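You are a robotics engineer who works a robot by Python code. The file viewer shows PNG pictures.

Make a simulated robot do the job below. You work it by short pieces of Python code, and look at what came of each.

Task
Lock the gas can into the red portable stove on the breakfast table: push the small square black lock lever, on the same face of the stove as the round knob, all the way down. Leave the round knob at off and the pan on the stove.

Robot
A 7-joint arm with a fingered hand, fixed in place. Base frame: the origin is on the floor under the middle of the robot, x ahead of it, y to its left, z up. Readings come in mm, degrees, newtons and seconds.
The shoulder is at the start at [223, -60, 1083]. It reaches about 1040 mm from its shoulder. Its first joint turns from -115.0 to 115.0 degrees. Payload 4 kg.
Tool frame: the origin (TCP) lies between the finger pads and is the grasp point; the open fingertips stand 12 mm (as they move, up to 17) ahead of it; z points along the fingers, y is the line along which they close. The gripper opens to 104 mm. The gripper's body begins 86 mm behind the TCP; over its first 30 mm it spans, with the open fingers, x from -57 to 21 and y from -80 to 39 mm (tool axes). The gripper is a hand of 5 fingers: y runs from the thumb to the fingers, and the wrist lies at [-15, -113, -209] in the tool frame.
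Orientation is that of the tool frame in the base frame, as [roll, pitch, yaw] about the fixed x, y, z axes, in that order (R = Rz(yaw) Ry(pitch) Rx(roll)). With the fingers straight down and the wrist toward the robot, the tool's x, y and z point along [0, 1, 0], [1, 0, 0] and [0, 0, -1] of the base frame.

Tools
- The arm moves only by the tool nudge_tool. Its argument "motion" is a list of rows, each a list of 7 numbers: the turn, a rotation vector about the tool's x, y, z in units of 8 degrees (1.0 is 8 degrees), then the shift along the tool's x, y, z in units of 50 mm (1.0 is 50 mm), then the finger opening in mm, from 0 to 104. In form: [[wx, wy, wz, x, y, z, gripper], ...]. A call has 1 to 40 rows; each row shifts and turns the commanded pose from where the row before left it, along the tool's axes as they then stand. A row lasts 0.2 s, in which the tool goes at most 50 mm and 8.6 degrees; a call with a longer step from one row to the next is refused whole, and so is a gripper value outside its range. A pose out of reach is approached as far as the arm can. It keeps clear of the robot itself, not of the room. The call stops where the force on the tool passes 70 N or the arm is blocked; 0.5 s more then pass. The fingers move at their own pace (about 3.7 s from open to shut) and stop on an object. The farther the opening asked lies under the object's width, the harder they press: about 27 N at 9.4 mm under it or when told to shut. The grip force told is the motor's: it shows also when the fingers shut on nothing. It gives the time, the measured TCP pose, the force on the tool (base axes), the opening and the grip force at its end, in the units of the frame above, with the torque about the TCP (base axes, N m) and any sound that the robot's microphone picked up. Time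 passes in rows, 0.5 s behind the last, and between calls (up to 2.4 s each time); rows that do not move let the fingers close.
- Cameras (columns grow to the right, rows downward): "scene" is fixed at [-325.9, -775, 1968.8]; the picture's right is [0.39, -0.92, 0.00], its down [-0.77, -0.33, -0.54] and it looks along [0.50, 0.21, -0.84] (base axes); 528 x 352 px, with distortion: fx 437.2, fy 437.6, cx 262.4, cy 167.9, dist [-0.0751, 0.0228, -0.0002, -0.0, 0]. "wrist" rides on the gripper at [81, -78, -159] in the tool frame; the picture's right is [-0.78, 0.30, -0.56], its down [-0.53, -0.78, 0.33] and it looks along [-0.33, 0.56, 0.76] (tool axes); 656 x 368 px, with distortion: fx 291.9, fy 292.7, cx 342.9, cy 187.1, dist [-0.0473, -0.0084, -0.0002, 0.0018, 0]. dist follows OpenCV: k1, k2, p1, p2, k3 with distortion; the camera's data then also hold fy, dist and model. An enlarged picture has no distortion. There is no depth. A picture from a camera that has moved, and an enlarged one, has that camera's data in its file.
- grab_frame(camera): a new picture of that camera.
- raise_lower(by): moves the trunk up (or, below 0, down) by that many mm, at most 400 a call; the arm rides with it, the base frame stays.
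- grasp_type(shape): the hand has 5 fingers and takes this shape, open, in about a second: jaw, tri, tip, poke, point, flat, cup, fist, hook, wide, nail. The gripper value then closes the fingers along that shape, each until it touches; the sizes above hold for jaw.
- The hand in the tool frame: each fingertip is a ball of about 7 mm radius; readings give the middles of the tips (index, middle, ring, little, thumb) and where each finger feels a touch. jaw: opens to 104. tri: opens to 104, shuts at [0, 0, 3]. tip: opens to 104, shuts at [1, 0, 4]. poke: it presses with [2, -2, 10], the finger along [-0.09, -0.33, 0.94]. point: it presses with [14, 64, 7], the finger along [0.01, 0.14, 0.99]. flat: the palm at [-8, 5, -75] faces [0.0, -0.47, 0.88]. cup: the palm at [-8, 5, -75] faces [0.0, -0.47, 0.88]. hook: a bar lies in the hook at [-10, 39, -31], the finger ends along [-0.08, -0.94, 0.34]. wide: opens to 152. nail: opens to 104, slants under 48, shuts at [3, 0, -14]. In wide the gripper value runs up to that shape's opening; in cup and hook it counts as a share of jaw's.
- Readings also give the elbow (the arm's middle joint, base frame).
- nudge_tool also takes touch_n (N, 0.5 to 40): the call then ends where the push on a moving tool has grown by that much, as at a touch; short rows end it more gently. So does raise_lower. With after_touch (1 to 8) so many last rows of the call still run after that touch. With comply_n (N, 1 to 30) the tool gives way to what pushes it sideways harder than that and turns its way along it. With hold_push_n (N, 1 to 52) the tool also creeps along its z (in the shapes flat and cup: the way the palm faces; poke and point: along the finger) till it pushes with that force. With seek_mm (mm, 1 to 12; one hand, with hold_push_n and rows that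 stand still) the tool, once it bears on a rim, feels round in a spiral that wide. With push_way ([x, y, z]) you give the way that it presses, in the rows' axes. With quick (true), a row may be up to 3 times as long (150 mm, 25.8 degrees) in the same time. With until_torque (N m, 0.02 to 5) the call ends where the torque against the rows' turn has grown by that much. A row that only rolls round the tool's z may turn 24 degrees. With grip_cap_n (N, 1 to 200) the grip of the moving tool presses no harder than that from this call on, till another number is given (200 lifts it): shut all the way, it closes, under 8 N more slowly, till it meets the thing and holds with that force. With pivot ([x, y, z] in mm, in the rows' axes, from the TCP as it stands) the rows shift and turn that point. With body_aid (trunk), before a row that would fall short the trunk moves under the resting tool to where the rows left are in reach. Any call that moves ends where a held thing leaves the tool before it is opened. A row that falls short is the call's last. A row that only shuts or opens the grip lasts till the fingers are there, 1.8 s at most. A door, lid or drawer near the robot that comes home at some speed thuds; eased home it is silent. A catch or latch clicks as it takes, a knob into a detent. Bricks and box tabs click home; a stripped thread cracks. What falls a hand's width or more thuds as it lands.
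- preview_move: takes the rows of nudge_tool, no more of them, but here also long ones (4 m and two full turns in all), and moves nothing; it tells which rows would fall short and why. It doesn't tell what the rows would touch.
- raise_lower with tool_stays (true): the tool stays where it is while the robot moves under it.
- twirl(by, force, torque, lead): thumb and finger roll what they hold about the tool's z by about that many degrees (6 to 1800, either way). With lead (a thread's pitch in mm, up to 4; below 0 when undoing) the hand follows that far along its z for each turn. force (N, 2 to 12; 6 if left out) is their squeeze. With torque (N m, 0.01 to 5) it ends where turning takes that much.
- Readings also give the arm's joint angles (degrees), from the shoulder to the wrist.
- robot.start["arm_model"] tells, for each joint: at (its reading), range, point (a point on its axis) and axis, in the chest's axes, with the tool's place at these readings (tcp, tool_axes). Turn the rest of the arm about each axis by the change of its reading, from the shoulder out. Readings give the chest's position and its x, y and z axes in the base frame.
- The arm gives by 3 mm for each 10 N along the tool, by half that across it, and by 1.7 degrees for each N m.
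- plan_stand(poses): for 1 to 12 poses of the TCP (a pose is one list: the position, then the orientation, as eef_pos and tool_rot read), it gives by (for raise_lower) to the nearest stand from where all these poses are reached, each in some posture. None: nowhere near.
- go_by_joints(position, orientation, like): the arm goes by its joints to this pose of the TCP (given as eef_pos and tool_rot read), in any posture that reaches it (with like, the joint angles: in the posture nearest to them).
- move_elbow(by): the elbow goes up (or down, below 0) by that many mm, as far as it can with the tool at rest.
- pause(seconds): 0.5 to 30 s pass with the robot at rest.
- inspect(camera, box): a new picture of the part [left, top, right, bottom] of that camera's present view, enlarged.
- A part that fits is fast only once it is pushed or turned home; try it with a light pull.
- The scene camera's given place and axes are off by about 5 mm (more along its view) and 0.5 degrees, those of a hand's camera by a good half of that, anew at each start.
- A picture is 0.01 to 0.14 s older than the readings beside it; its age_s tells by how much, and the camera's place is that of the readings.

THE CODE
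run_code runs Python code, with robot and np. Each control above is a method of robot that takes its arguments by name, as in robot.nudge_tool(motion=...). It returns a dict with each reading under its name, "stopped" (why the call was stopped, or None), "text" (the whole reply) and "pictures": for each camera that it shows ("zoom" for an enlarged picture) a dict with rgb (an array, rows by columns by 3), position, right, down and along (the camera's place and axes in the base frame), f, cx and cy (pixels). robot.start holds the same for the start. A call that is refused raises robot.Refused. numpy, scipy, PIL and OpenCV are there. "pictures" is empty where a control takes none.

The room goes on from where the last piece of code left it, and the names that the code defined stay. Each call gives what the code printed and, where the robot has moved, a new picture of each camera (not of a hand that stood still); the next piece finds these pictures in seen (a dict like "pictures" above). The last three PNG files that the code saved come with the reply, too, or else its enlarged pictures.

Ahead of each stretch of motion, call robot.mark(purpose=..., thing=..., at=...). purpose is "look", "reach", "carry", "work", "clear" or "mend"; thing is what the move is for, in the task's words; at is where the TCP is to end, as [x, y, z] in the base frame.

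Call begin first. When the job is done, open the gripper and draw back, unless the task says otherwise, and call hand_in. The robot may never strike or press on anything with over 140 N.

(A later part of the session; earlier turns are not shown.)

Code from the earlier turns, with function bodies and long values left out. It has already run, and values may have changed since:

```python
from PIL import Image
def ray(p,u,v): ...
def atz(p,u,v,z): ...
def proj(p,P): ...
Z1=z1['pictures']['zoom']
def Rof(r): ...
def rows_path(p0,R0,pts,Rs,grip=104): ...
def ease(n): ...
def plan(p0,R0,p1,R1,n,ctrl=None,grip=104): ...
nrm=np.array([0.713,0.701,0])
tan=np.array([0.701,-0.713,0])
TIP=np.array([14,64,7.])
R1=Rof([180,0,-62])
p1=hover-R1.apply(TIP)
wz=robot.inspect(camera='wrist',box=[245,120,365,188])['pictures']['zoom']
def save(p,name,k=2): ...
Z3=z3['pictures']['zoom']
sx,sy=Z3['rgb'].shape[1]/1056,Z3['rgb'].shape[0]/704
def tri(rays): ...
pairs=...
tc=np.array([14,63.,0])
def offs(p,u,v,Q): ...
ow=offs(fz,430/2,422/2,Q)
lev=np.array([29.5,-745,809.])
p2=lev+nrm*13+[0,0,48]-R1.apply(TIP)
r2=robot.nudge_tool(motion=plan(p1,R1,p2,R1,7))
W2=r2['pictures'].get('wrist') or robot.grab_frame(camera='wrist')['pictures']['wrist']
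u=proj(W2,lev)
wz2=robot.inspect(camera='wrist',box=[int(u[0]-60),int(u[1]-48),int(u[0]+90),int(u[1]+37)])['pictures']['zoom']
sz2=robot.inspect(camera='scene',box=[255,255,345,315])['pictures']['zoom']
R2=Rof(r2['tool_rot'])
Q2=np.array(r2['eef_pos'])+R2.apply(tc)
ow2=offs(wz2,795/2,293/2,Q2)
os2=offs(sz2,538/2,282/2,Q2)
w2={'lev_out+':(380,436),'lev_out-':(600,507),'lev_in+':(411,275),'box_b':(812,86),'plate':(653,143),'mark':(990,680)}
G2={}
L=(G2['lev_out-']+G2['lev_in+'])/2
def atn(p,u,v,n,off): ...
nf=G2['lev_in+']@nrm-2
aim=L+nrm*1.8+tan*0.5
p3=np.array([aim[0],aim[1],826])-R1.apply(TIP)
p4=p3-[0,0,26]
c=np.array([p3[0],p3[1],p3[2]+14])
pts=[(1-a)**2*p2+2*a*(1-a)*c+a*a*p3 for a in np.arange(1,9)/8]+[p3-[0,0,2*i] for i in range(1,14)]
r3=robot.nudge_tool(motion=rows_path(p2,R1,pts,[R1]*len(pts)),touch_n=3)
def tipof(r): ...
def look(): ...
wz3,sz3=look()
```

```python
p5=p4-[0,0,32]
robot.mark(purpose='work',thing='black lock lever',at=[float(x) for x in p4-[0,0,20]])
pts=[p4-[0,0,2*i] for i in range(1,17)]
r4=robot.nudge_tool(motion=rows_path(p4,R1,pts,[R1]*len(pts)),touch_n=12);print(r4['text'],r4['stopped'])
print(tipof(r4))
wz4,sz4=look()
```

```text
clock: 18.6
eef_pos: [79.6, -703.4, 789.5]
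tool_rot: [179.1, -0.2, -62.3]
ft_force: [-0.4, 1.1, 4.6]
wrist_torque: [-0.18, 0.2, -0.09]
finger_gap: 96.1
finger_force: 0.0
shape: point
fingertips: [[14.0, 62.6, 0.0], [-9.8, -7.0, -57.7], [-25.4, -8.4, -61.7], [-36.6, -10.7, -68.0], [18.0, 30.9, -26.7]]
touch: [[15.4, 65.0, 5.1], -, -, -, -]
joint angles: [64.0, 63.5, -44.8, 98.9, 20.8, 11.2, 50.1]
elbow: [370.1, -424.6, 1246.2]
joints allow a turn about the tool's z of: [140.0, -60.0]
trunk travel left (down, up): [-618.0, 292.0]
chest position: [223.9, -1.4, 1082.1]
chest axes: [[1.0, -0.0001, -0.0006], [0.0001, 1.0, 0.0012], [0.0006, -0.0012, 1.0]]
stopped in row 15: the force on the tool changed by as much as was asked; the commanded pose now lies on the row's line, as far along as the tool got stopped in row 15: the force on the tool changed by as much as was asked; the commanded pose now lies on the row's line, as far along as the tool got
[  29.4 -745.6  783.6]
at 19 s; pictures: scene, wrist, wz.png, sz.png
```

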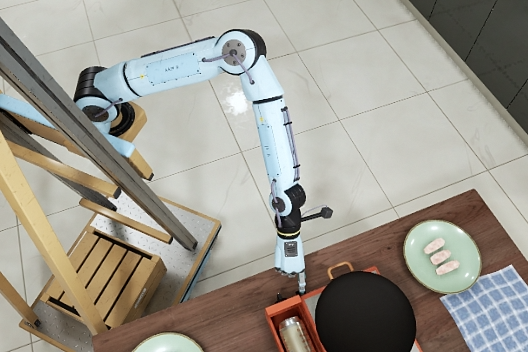

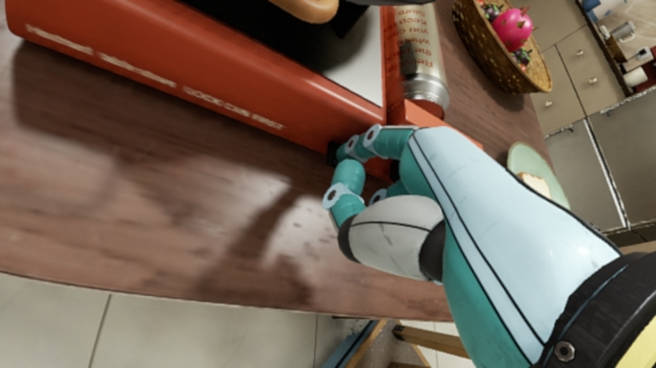

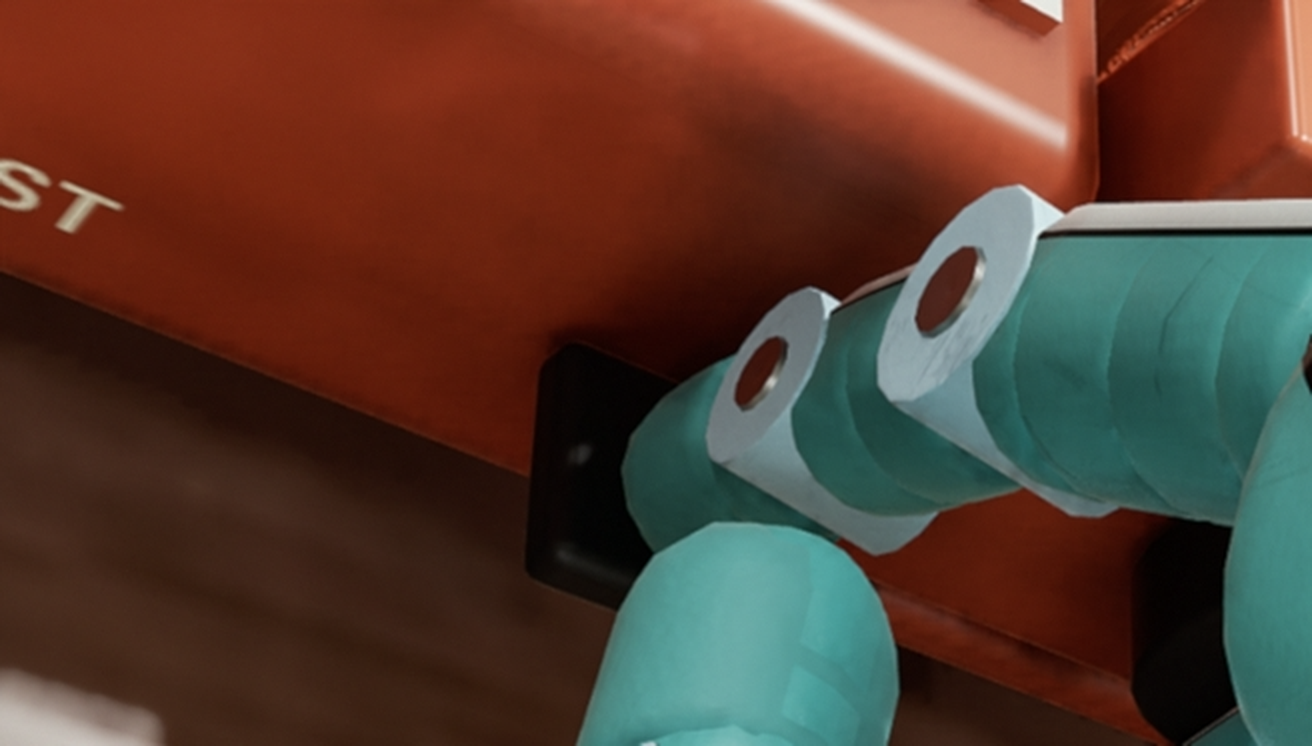

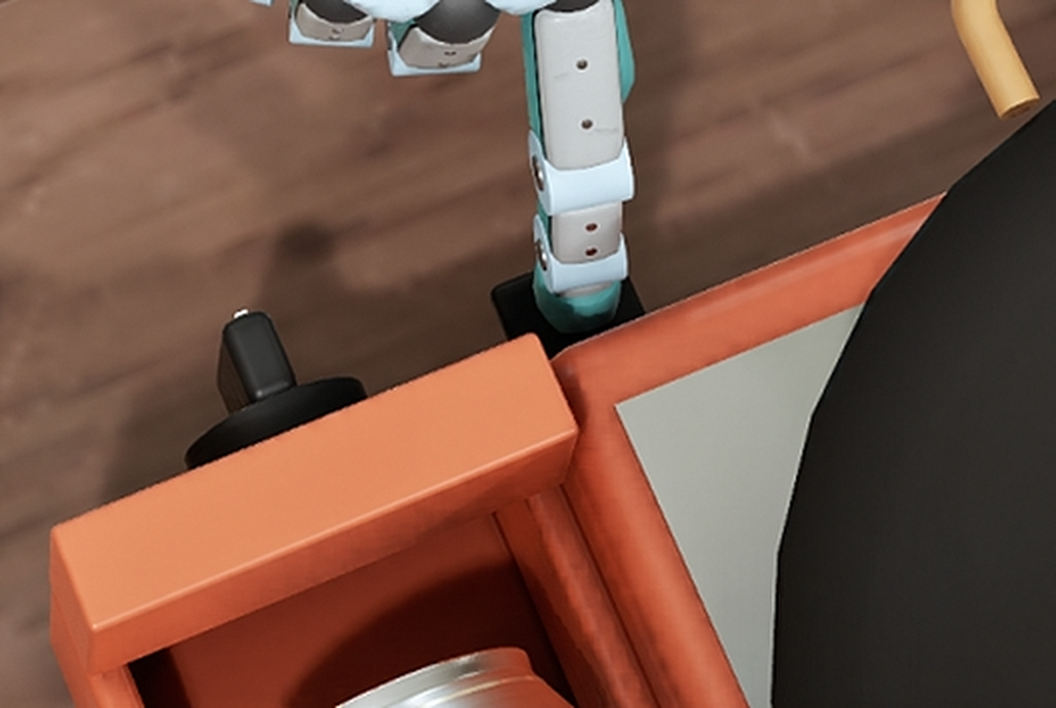

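```python
def zfit(p,u,v,P,off):
    o,d=ray(p,u,v);o=o+off
    X,e=tri([(o,d),(np.array(P,float),np.array([0,0,1.]))]);return round(X[2],1),e
print('wrist in+ :',zfit(wz2,411/2,275/2,G2['lev_in+'],ow2),zfit(wz3,562/2,347/2,G2['lev_in+'],ow2),zfit(wz4,575/2,343/2,G2['lev_in+'],ow2))
print('scene out-:',zfit(sz2,482/2,403/2,G2['lev_out-'],os2),zfit(sz3,499/2,262/2,G2['lev_out-'],os2),zfit(sz4,492/2,288/2,G2['lev_out-'],os2))
c1=robot.inspect(camera='scene',box=[240,250,420,352])['pictures']['zoom']
t1=robot.inspect(camera='wrist',box=[0,0,360,200])['pictures']['zoom']
Image.fromarray(np.hstack([Z1['rgb'],c1['rgb']])).save('cmp.png');save(t1,'t.png')
b=(255*(wz4['rgb']/255.)**0.5).astype(np.uint8);Image.fromarray(b).resize((1312,746),Image.LANCZOS).save('b.png')
print(r4.keys())
```

```text
wrist in+ : (np.float64(807.5), [0.0, 0.0]) (np.float64(804.4), [0.1, 0.1]) (np.float64(788.1), [0.7, 0.7])
scene out-: (np.float64(808.1), [0.0, 0.0]) (np.float64(803.6), [0.0, 0.0]) (np.float64(787.7), [0.1, 0.1])
dict_keys(['stopped', 'text', 'clock', 'eef_pos', 'tool_rot', 'ft_force', 'wrist_torque', 'finger_gap', 'finger_force', 'shape', 'fingertips', 'touch', 'joint angles', 'elbow', "joints allow a turn about the tool's z of", 'trunk travel left (down, up)', 'chest position', 'chest axes', 'stopped in row 15', 'pictures'])
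at 19 s; pictures: cmp.png, t.png, b.png
```

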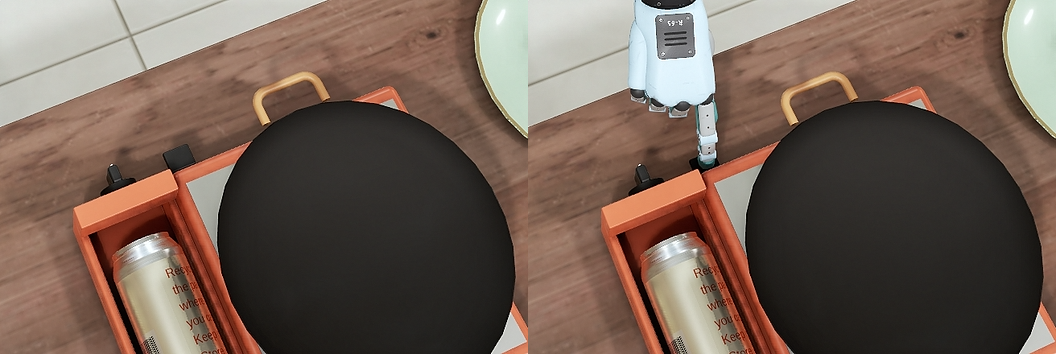

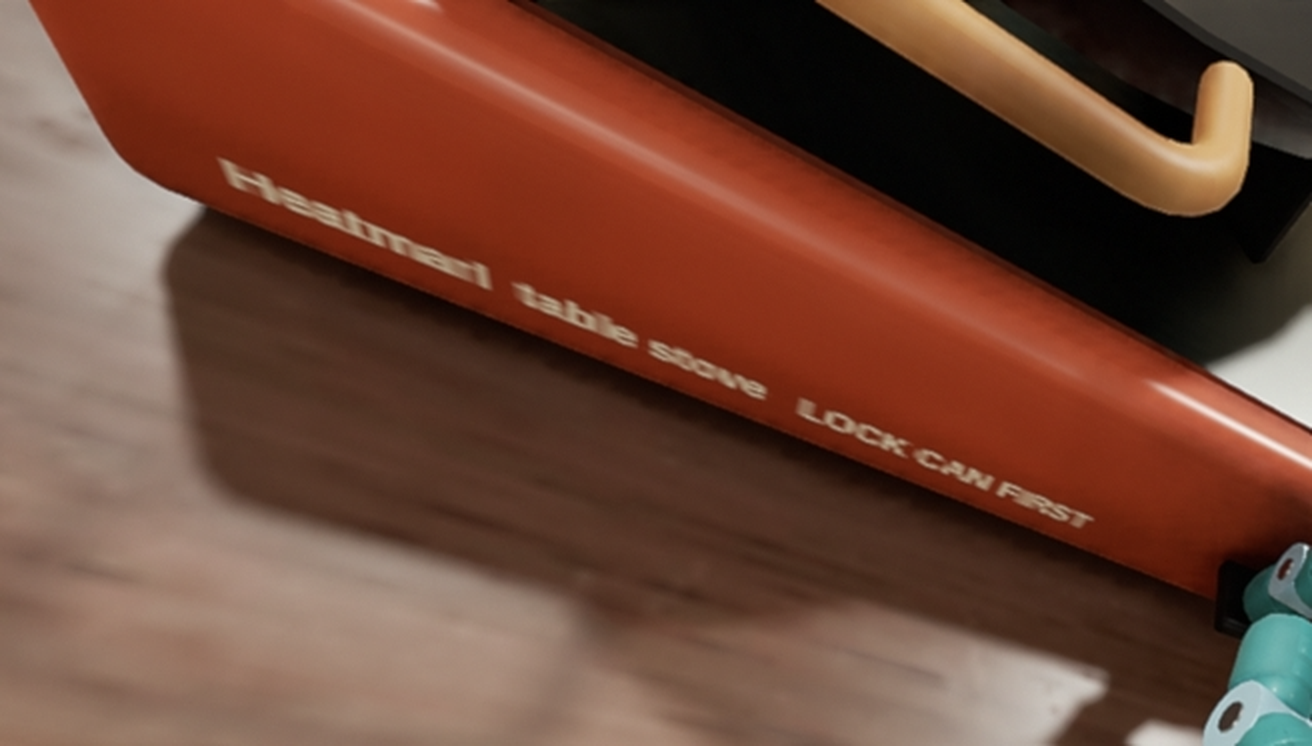

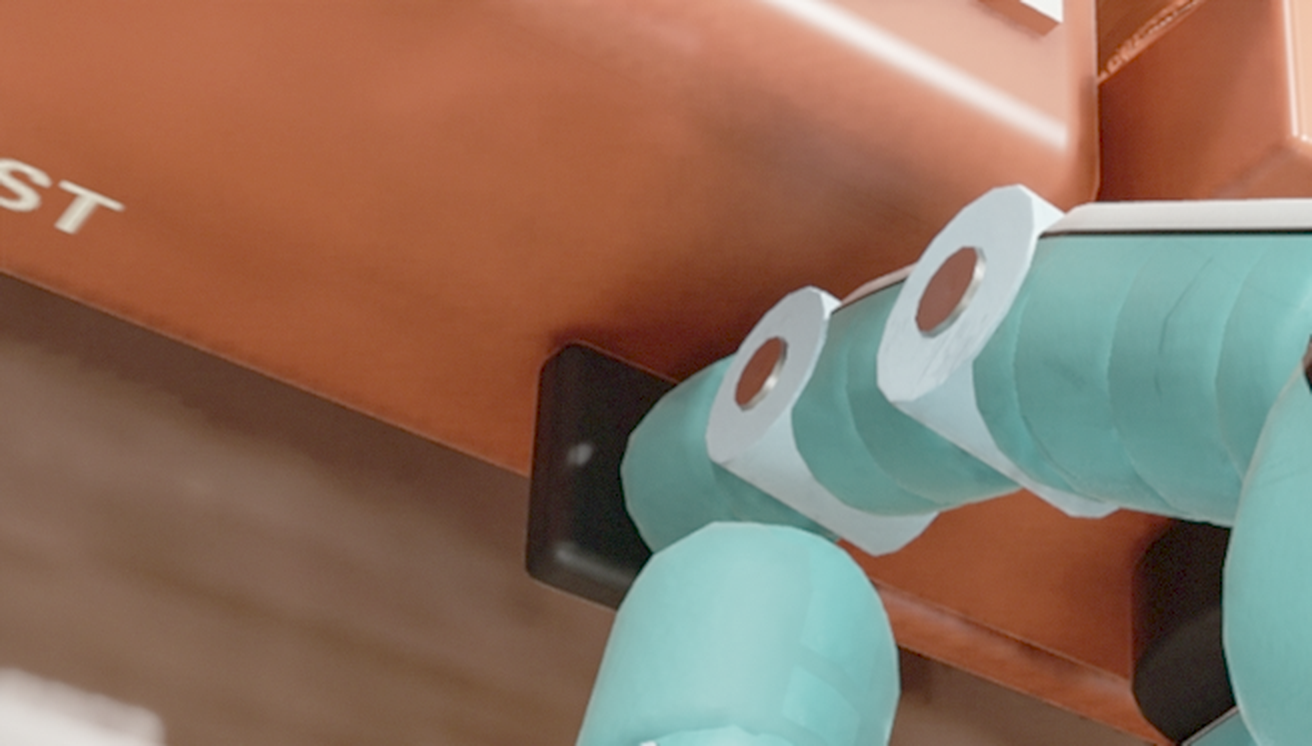

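```python
robot.mark(purpose='work',thing='black lock lever',at=[79.6,-703.4,783.0])
r5=robot.nudge_tool(motion=[[0,0,0,0,0,1.5/50,104]]*7+[[0,0,0,0,0,0,104]]*2,touch_n=20);print(r5['text'])
print(tipof(r5))
wz5,sz5=look()
b=(255*(wz5['rgb']/255.)**0.5).astype(np.uint8);Image.fromarray(b).resize((1312,746),Image.LANCZOS).save('wz.png')
```

```text
clock: 20.5
eef_pos: [80.5, -703.5, 787.5]
tool_rot: [177.4, -0.8, -61.9]
ft_force: [4.0, 5.7, 21.0]
mean force: [4.3, 5.39, 20.39]
wrist_torque: [-0.91, 1.05, -0.07]
finger_gap: 0.0
finger_force: 0.2
shape: point
fingertips: [[13.3, 64.1, 0.3], [-9.8, -7.0, -57.7], [-25.4, -8.4, -61.7], [-36.6, -10.7, -68.0], [18.0, 30.9, -26.7]]
touch: [[15.0, 68.0, 3.1], -, -, -, -]
joint angles: [63.1, 64.4, -45.4, 99.7, 21.2, 9.1, 50.8]
elbow: [378.1, -426.4, 1238.5]
joints allow a turn about the tool's z of: [140.0, -60.0]
trunk travel left (down, up): [-618.0, 292.0]
chest position: [225.2, -1.0, 1083.4]
chest axes: [[1.0, 0.0, -0.0008], [0.0, 1.0, 0.0004], [0.0008, -0.0004, 1.0]]
[  30.4 -746.2  783.6]
at 21 s; pictures: scene, wrist, sz.png, wz.png
```

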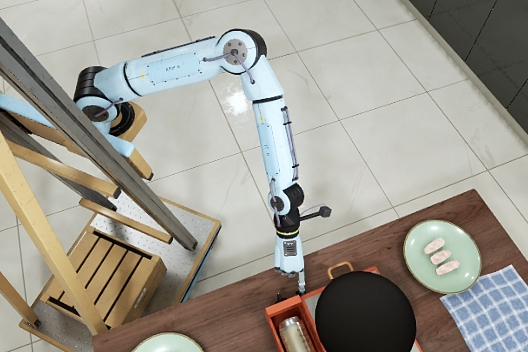

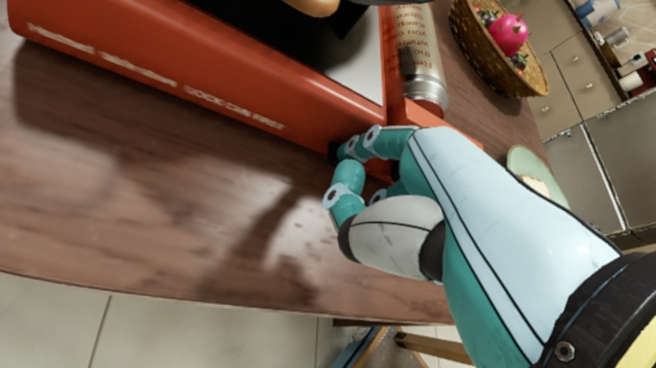

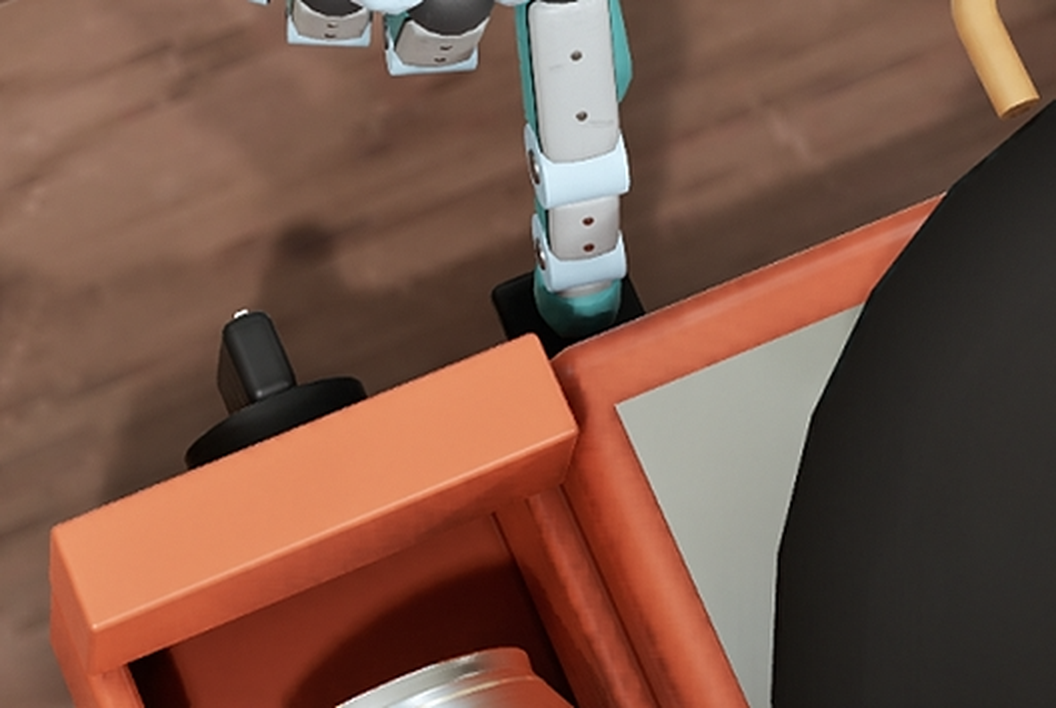

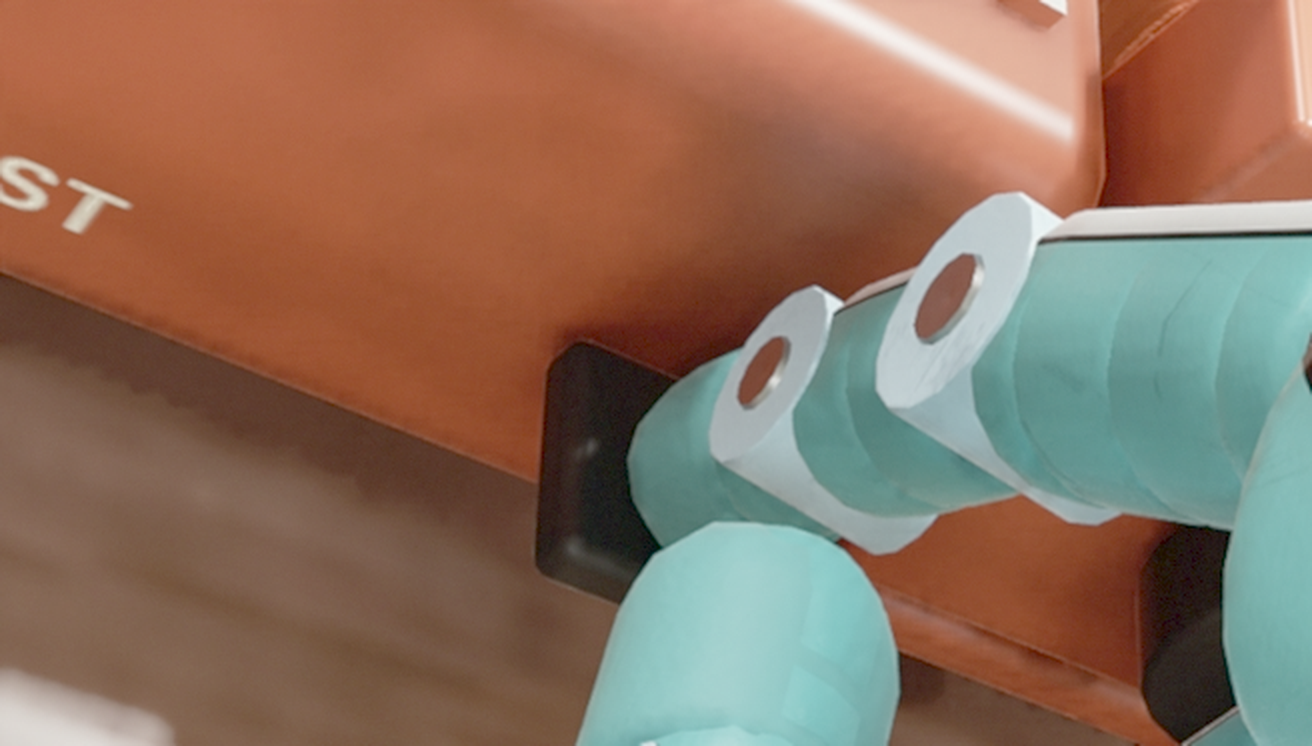

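```python
pc=np.array([79.6,-703.4,777.0])
pe=pc+nrm*80+[0,0,185]
robot.mark(purpose='clear',thing='black lock lever',at=[float(x) for x in pe])
r6=robot.nudge_tool(motion=plan(pc,R1,pe,R1,10,ctrl=pc+nrm*12+[0,0,100]));print(r6['text'])
W=robot.grab_frame(camera='wrist')['pictures']['wrist'];u=proj(W,L)
wz6=robot.inspect(camera='wrist',box=[int(u[0]-50),int(u[1]-38),int(u[0]+70),int(u[1]+30)])['pictures']['zoom']
sz6=robot.inspect(camera='scene',box=[262,272,334,320])['pictures']['zoom']
c2=robot.inspect(camera='scene',box=[240,250,420,352])['pictures']['zoom']
save(wz6,'wz.png');save(sz6,'sz.png');Image.fromarray(np.hstack([Z1['rgb'],c2['rgb']])).save('cmp.png')
```

```text
clock: 23.0
eef_pos: [135.5, -645.7, 962.9]
tool_rot: [180.0, 0.0, -61.9]
ft_force: [0.5, -0.6, -0.3]
wrist_torque: [0.0, 0.01, -0.03]
finger_gap: 0.0
finger_force: 0.2
shape: point
fingertips: [[14.3, 63.2, 0.5], [-9.8, -7.0, -57.7], [-25.4, -8.4, -61.7], [-36.6, -10.7, -68.0], [18.0, 30.9, -26.7]]
joint angles: [46.7, 45.1, -59.8, 109.9, 14.7, 23.4, 49.2]
elbow: [411.3, -316.4, 1366.8]
joints allow a turn about the tool's z of: [150.0, -50.0]
trunk travel left (down, up): [-618.0, 292.0]
chest position: [223.9, -0.6, 1082.1]
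chest axes: [[1.0, 0.0, -0.0007], [0.0, 1.0, 0.0011], [0.0007, -0.0011, 1.0]]
at 23 s; pictures: scene, wrist, wz.png, sz.png, cmp.png
```

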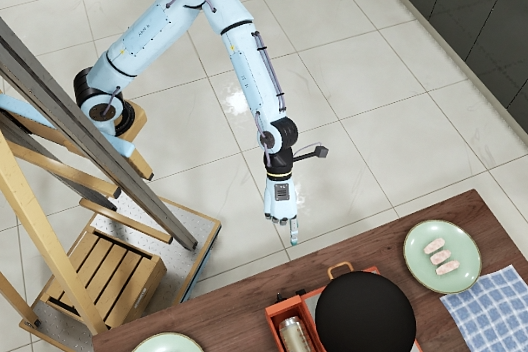

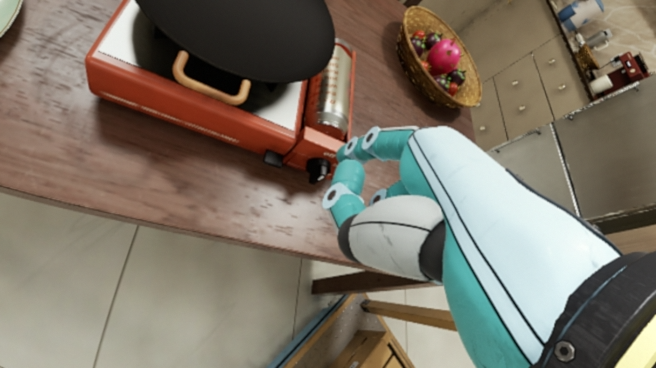

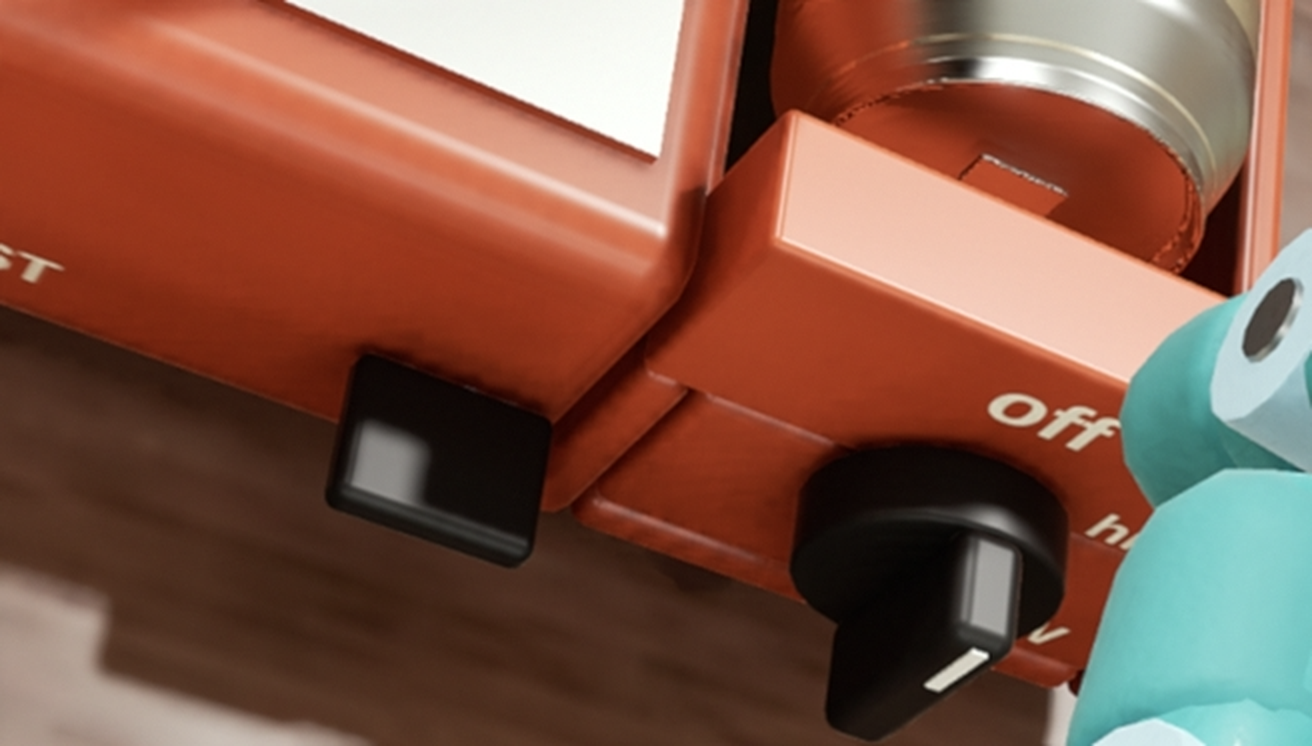

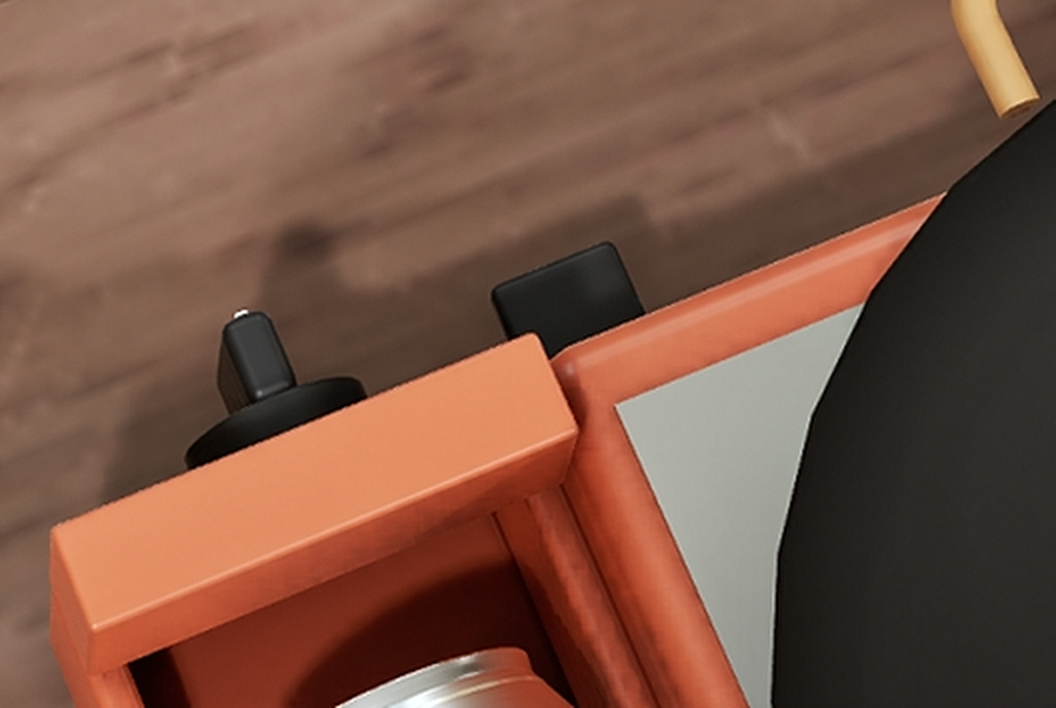

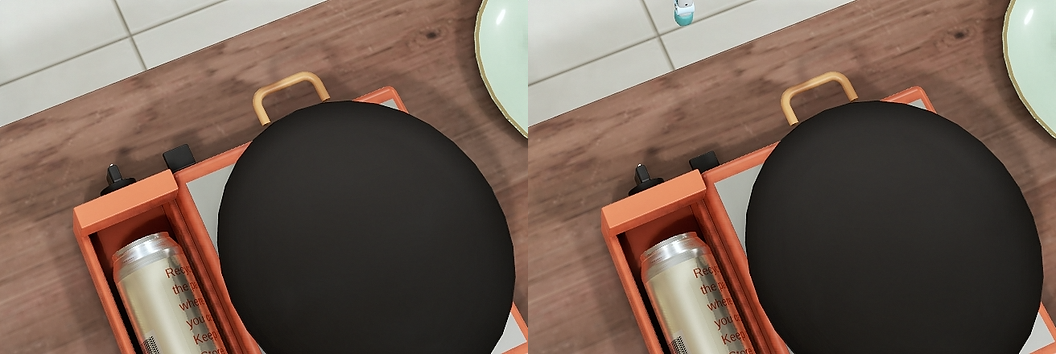

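```python
robot.mark(purpose='clear',thing='black lock lever',at=[float(x) for x in pe])
g=robot.grasp_type(shape='jaw');print(g['text'])
sz7=robot.inspect(camera='scene',box=[262,272,334,320])['pictures']['zoom'];save(sz7,'sz.png')
```

```text
clock: 23.9
eef_pos: [135.4, -645.9, 962.9]
tool_rot: [180.0, 0.0, -61.8]
ft_force: [-0.6, -0.2, -0.2]
wrist_torque: [-0.05, -0.01, 0.04]
finger_gap: 95.5
finger_force: 0.1
shape: jaw
fingertips: [[5.9, 57.3, 2.6], [-11.5, 50.5, 4.8], [-27.7, 55.4, 1.2], [-43.6, 47.2, -13.8], [0.7, -54.6, 3.3]]
joint angles: [46.8, 45.1, -59.7, 109.8, 14.8, 23.4, 49.1]
elbow: [412.5, -310.1, 1367.9]
trunk travel left (down, up): [-618.0, 292.0]
chest position: [223.9, -0.6, 1082.1]
chest axes: [[1.0, 0.0, -0.0007], [0.0, 1.0, 0.0011], [0.0007, -0.0011, 1.0]]
at 24 s; pictures: scene, wrist, sz.png
```

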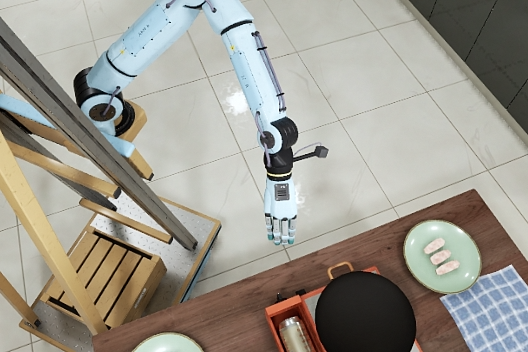

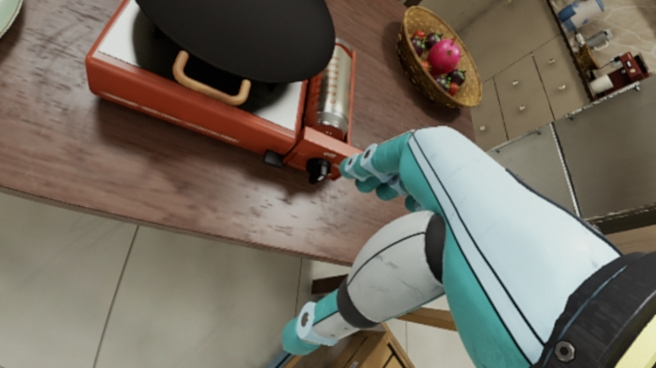

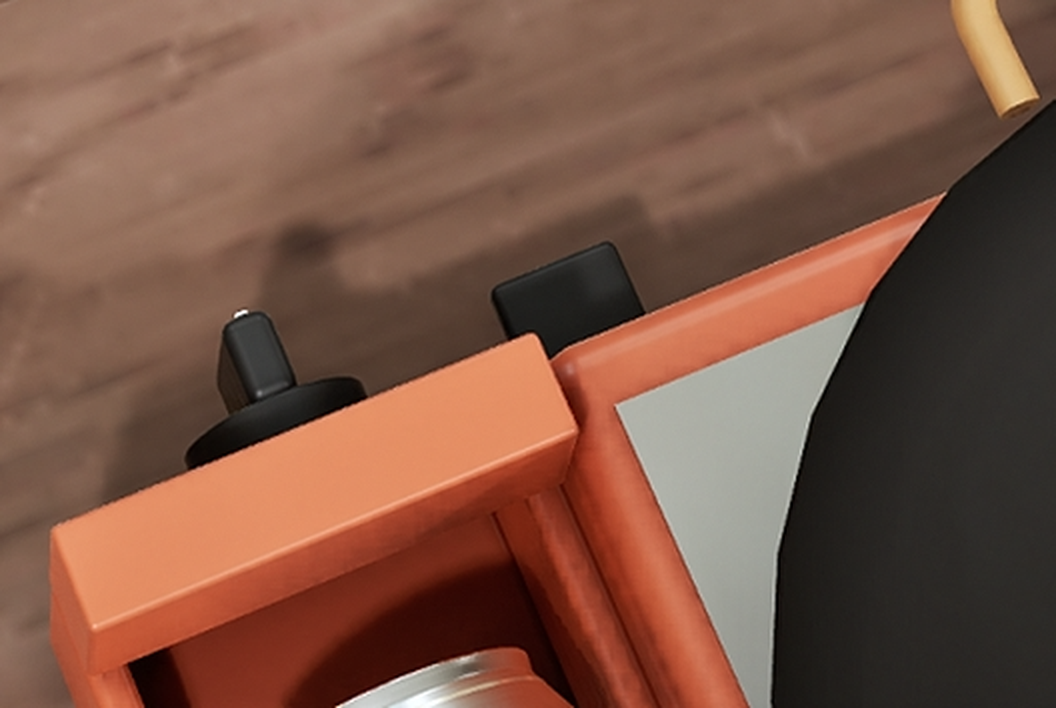

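Request:
hand_in()

```text
Handed in.
```

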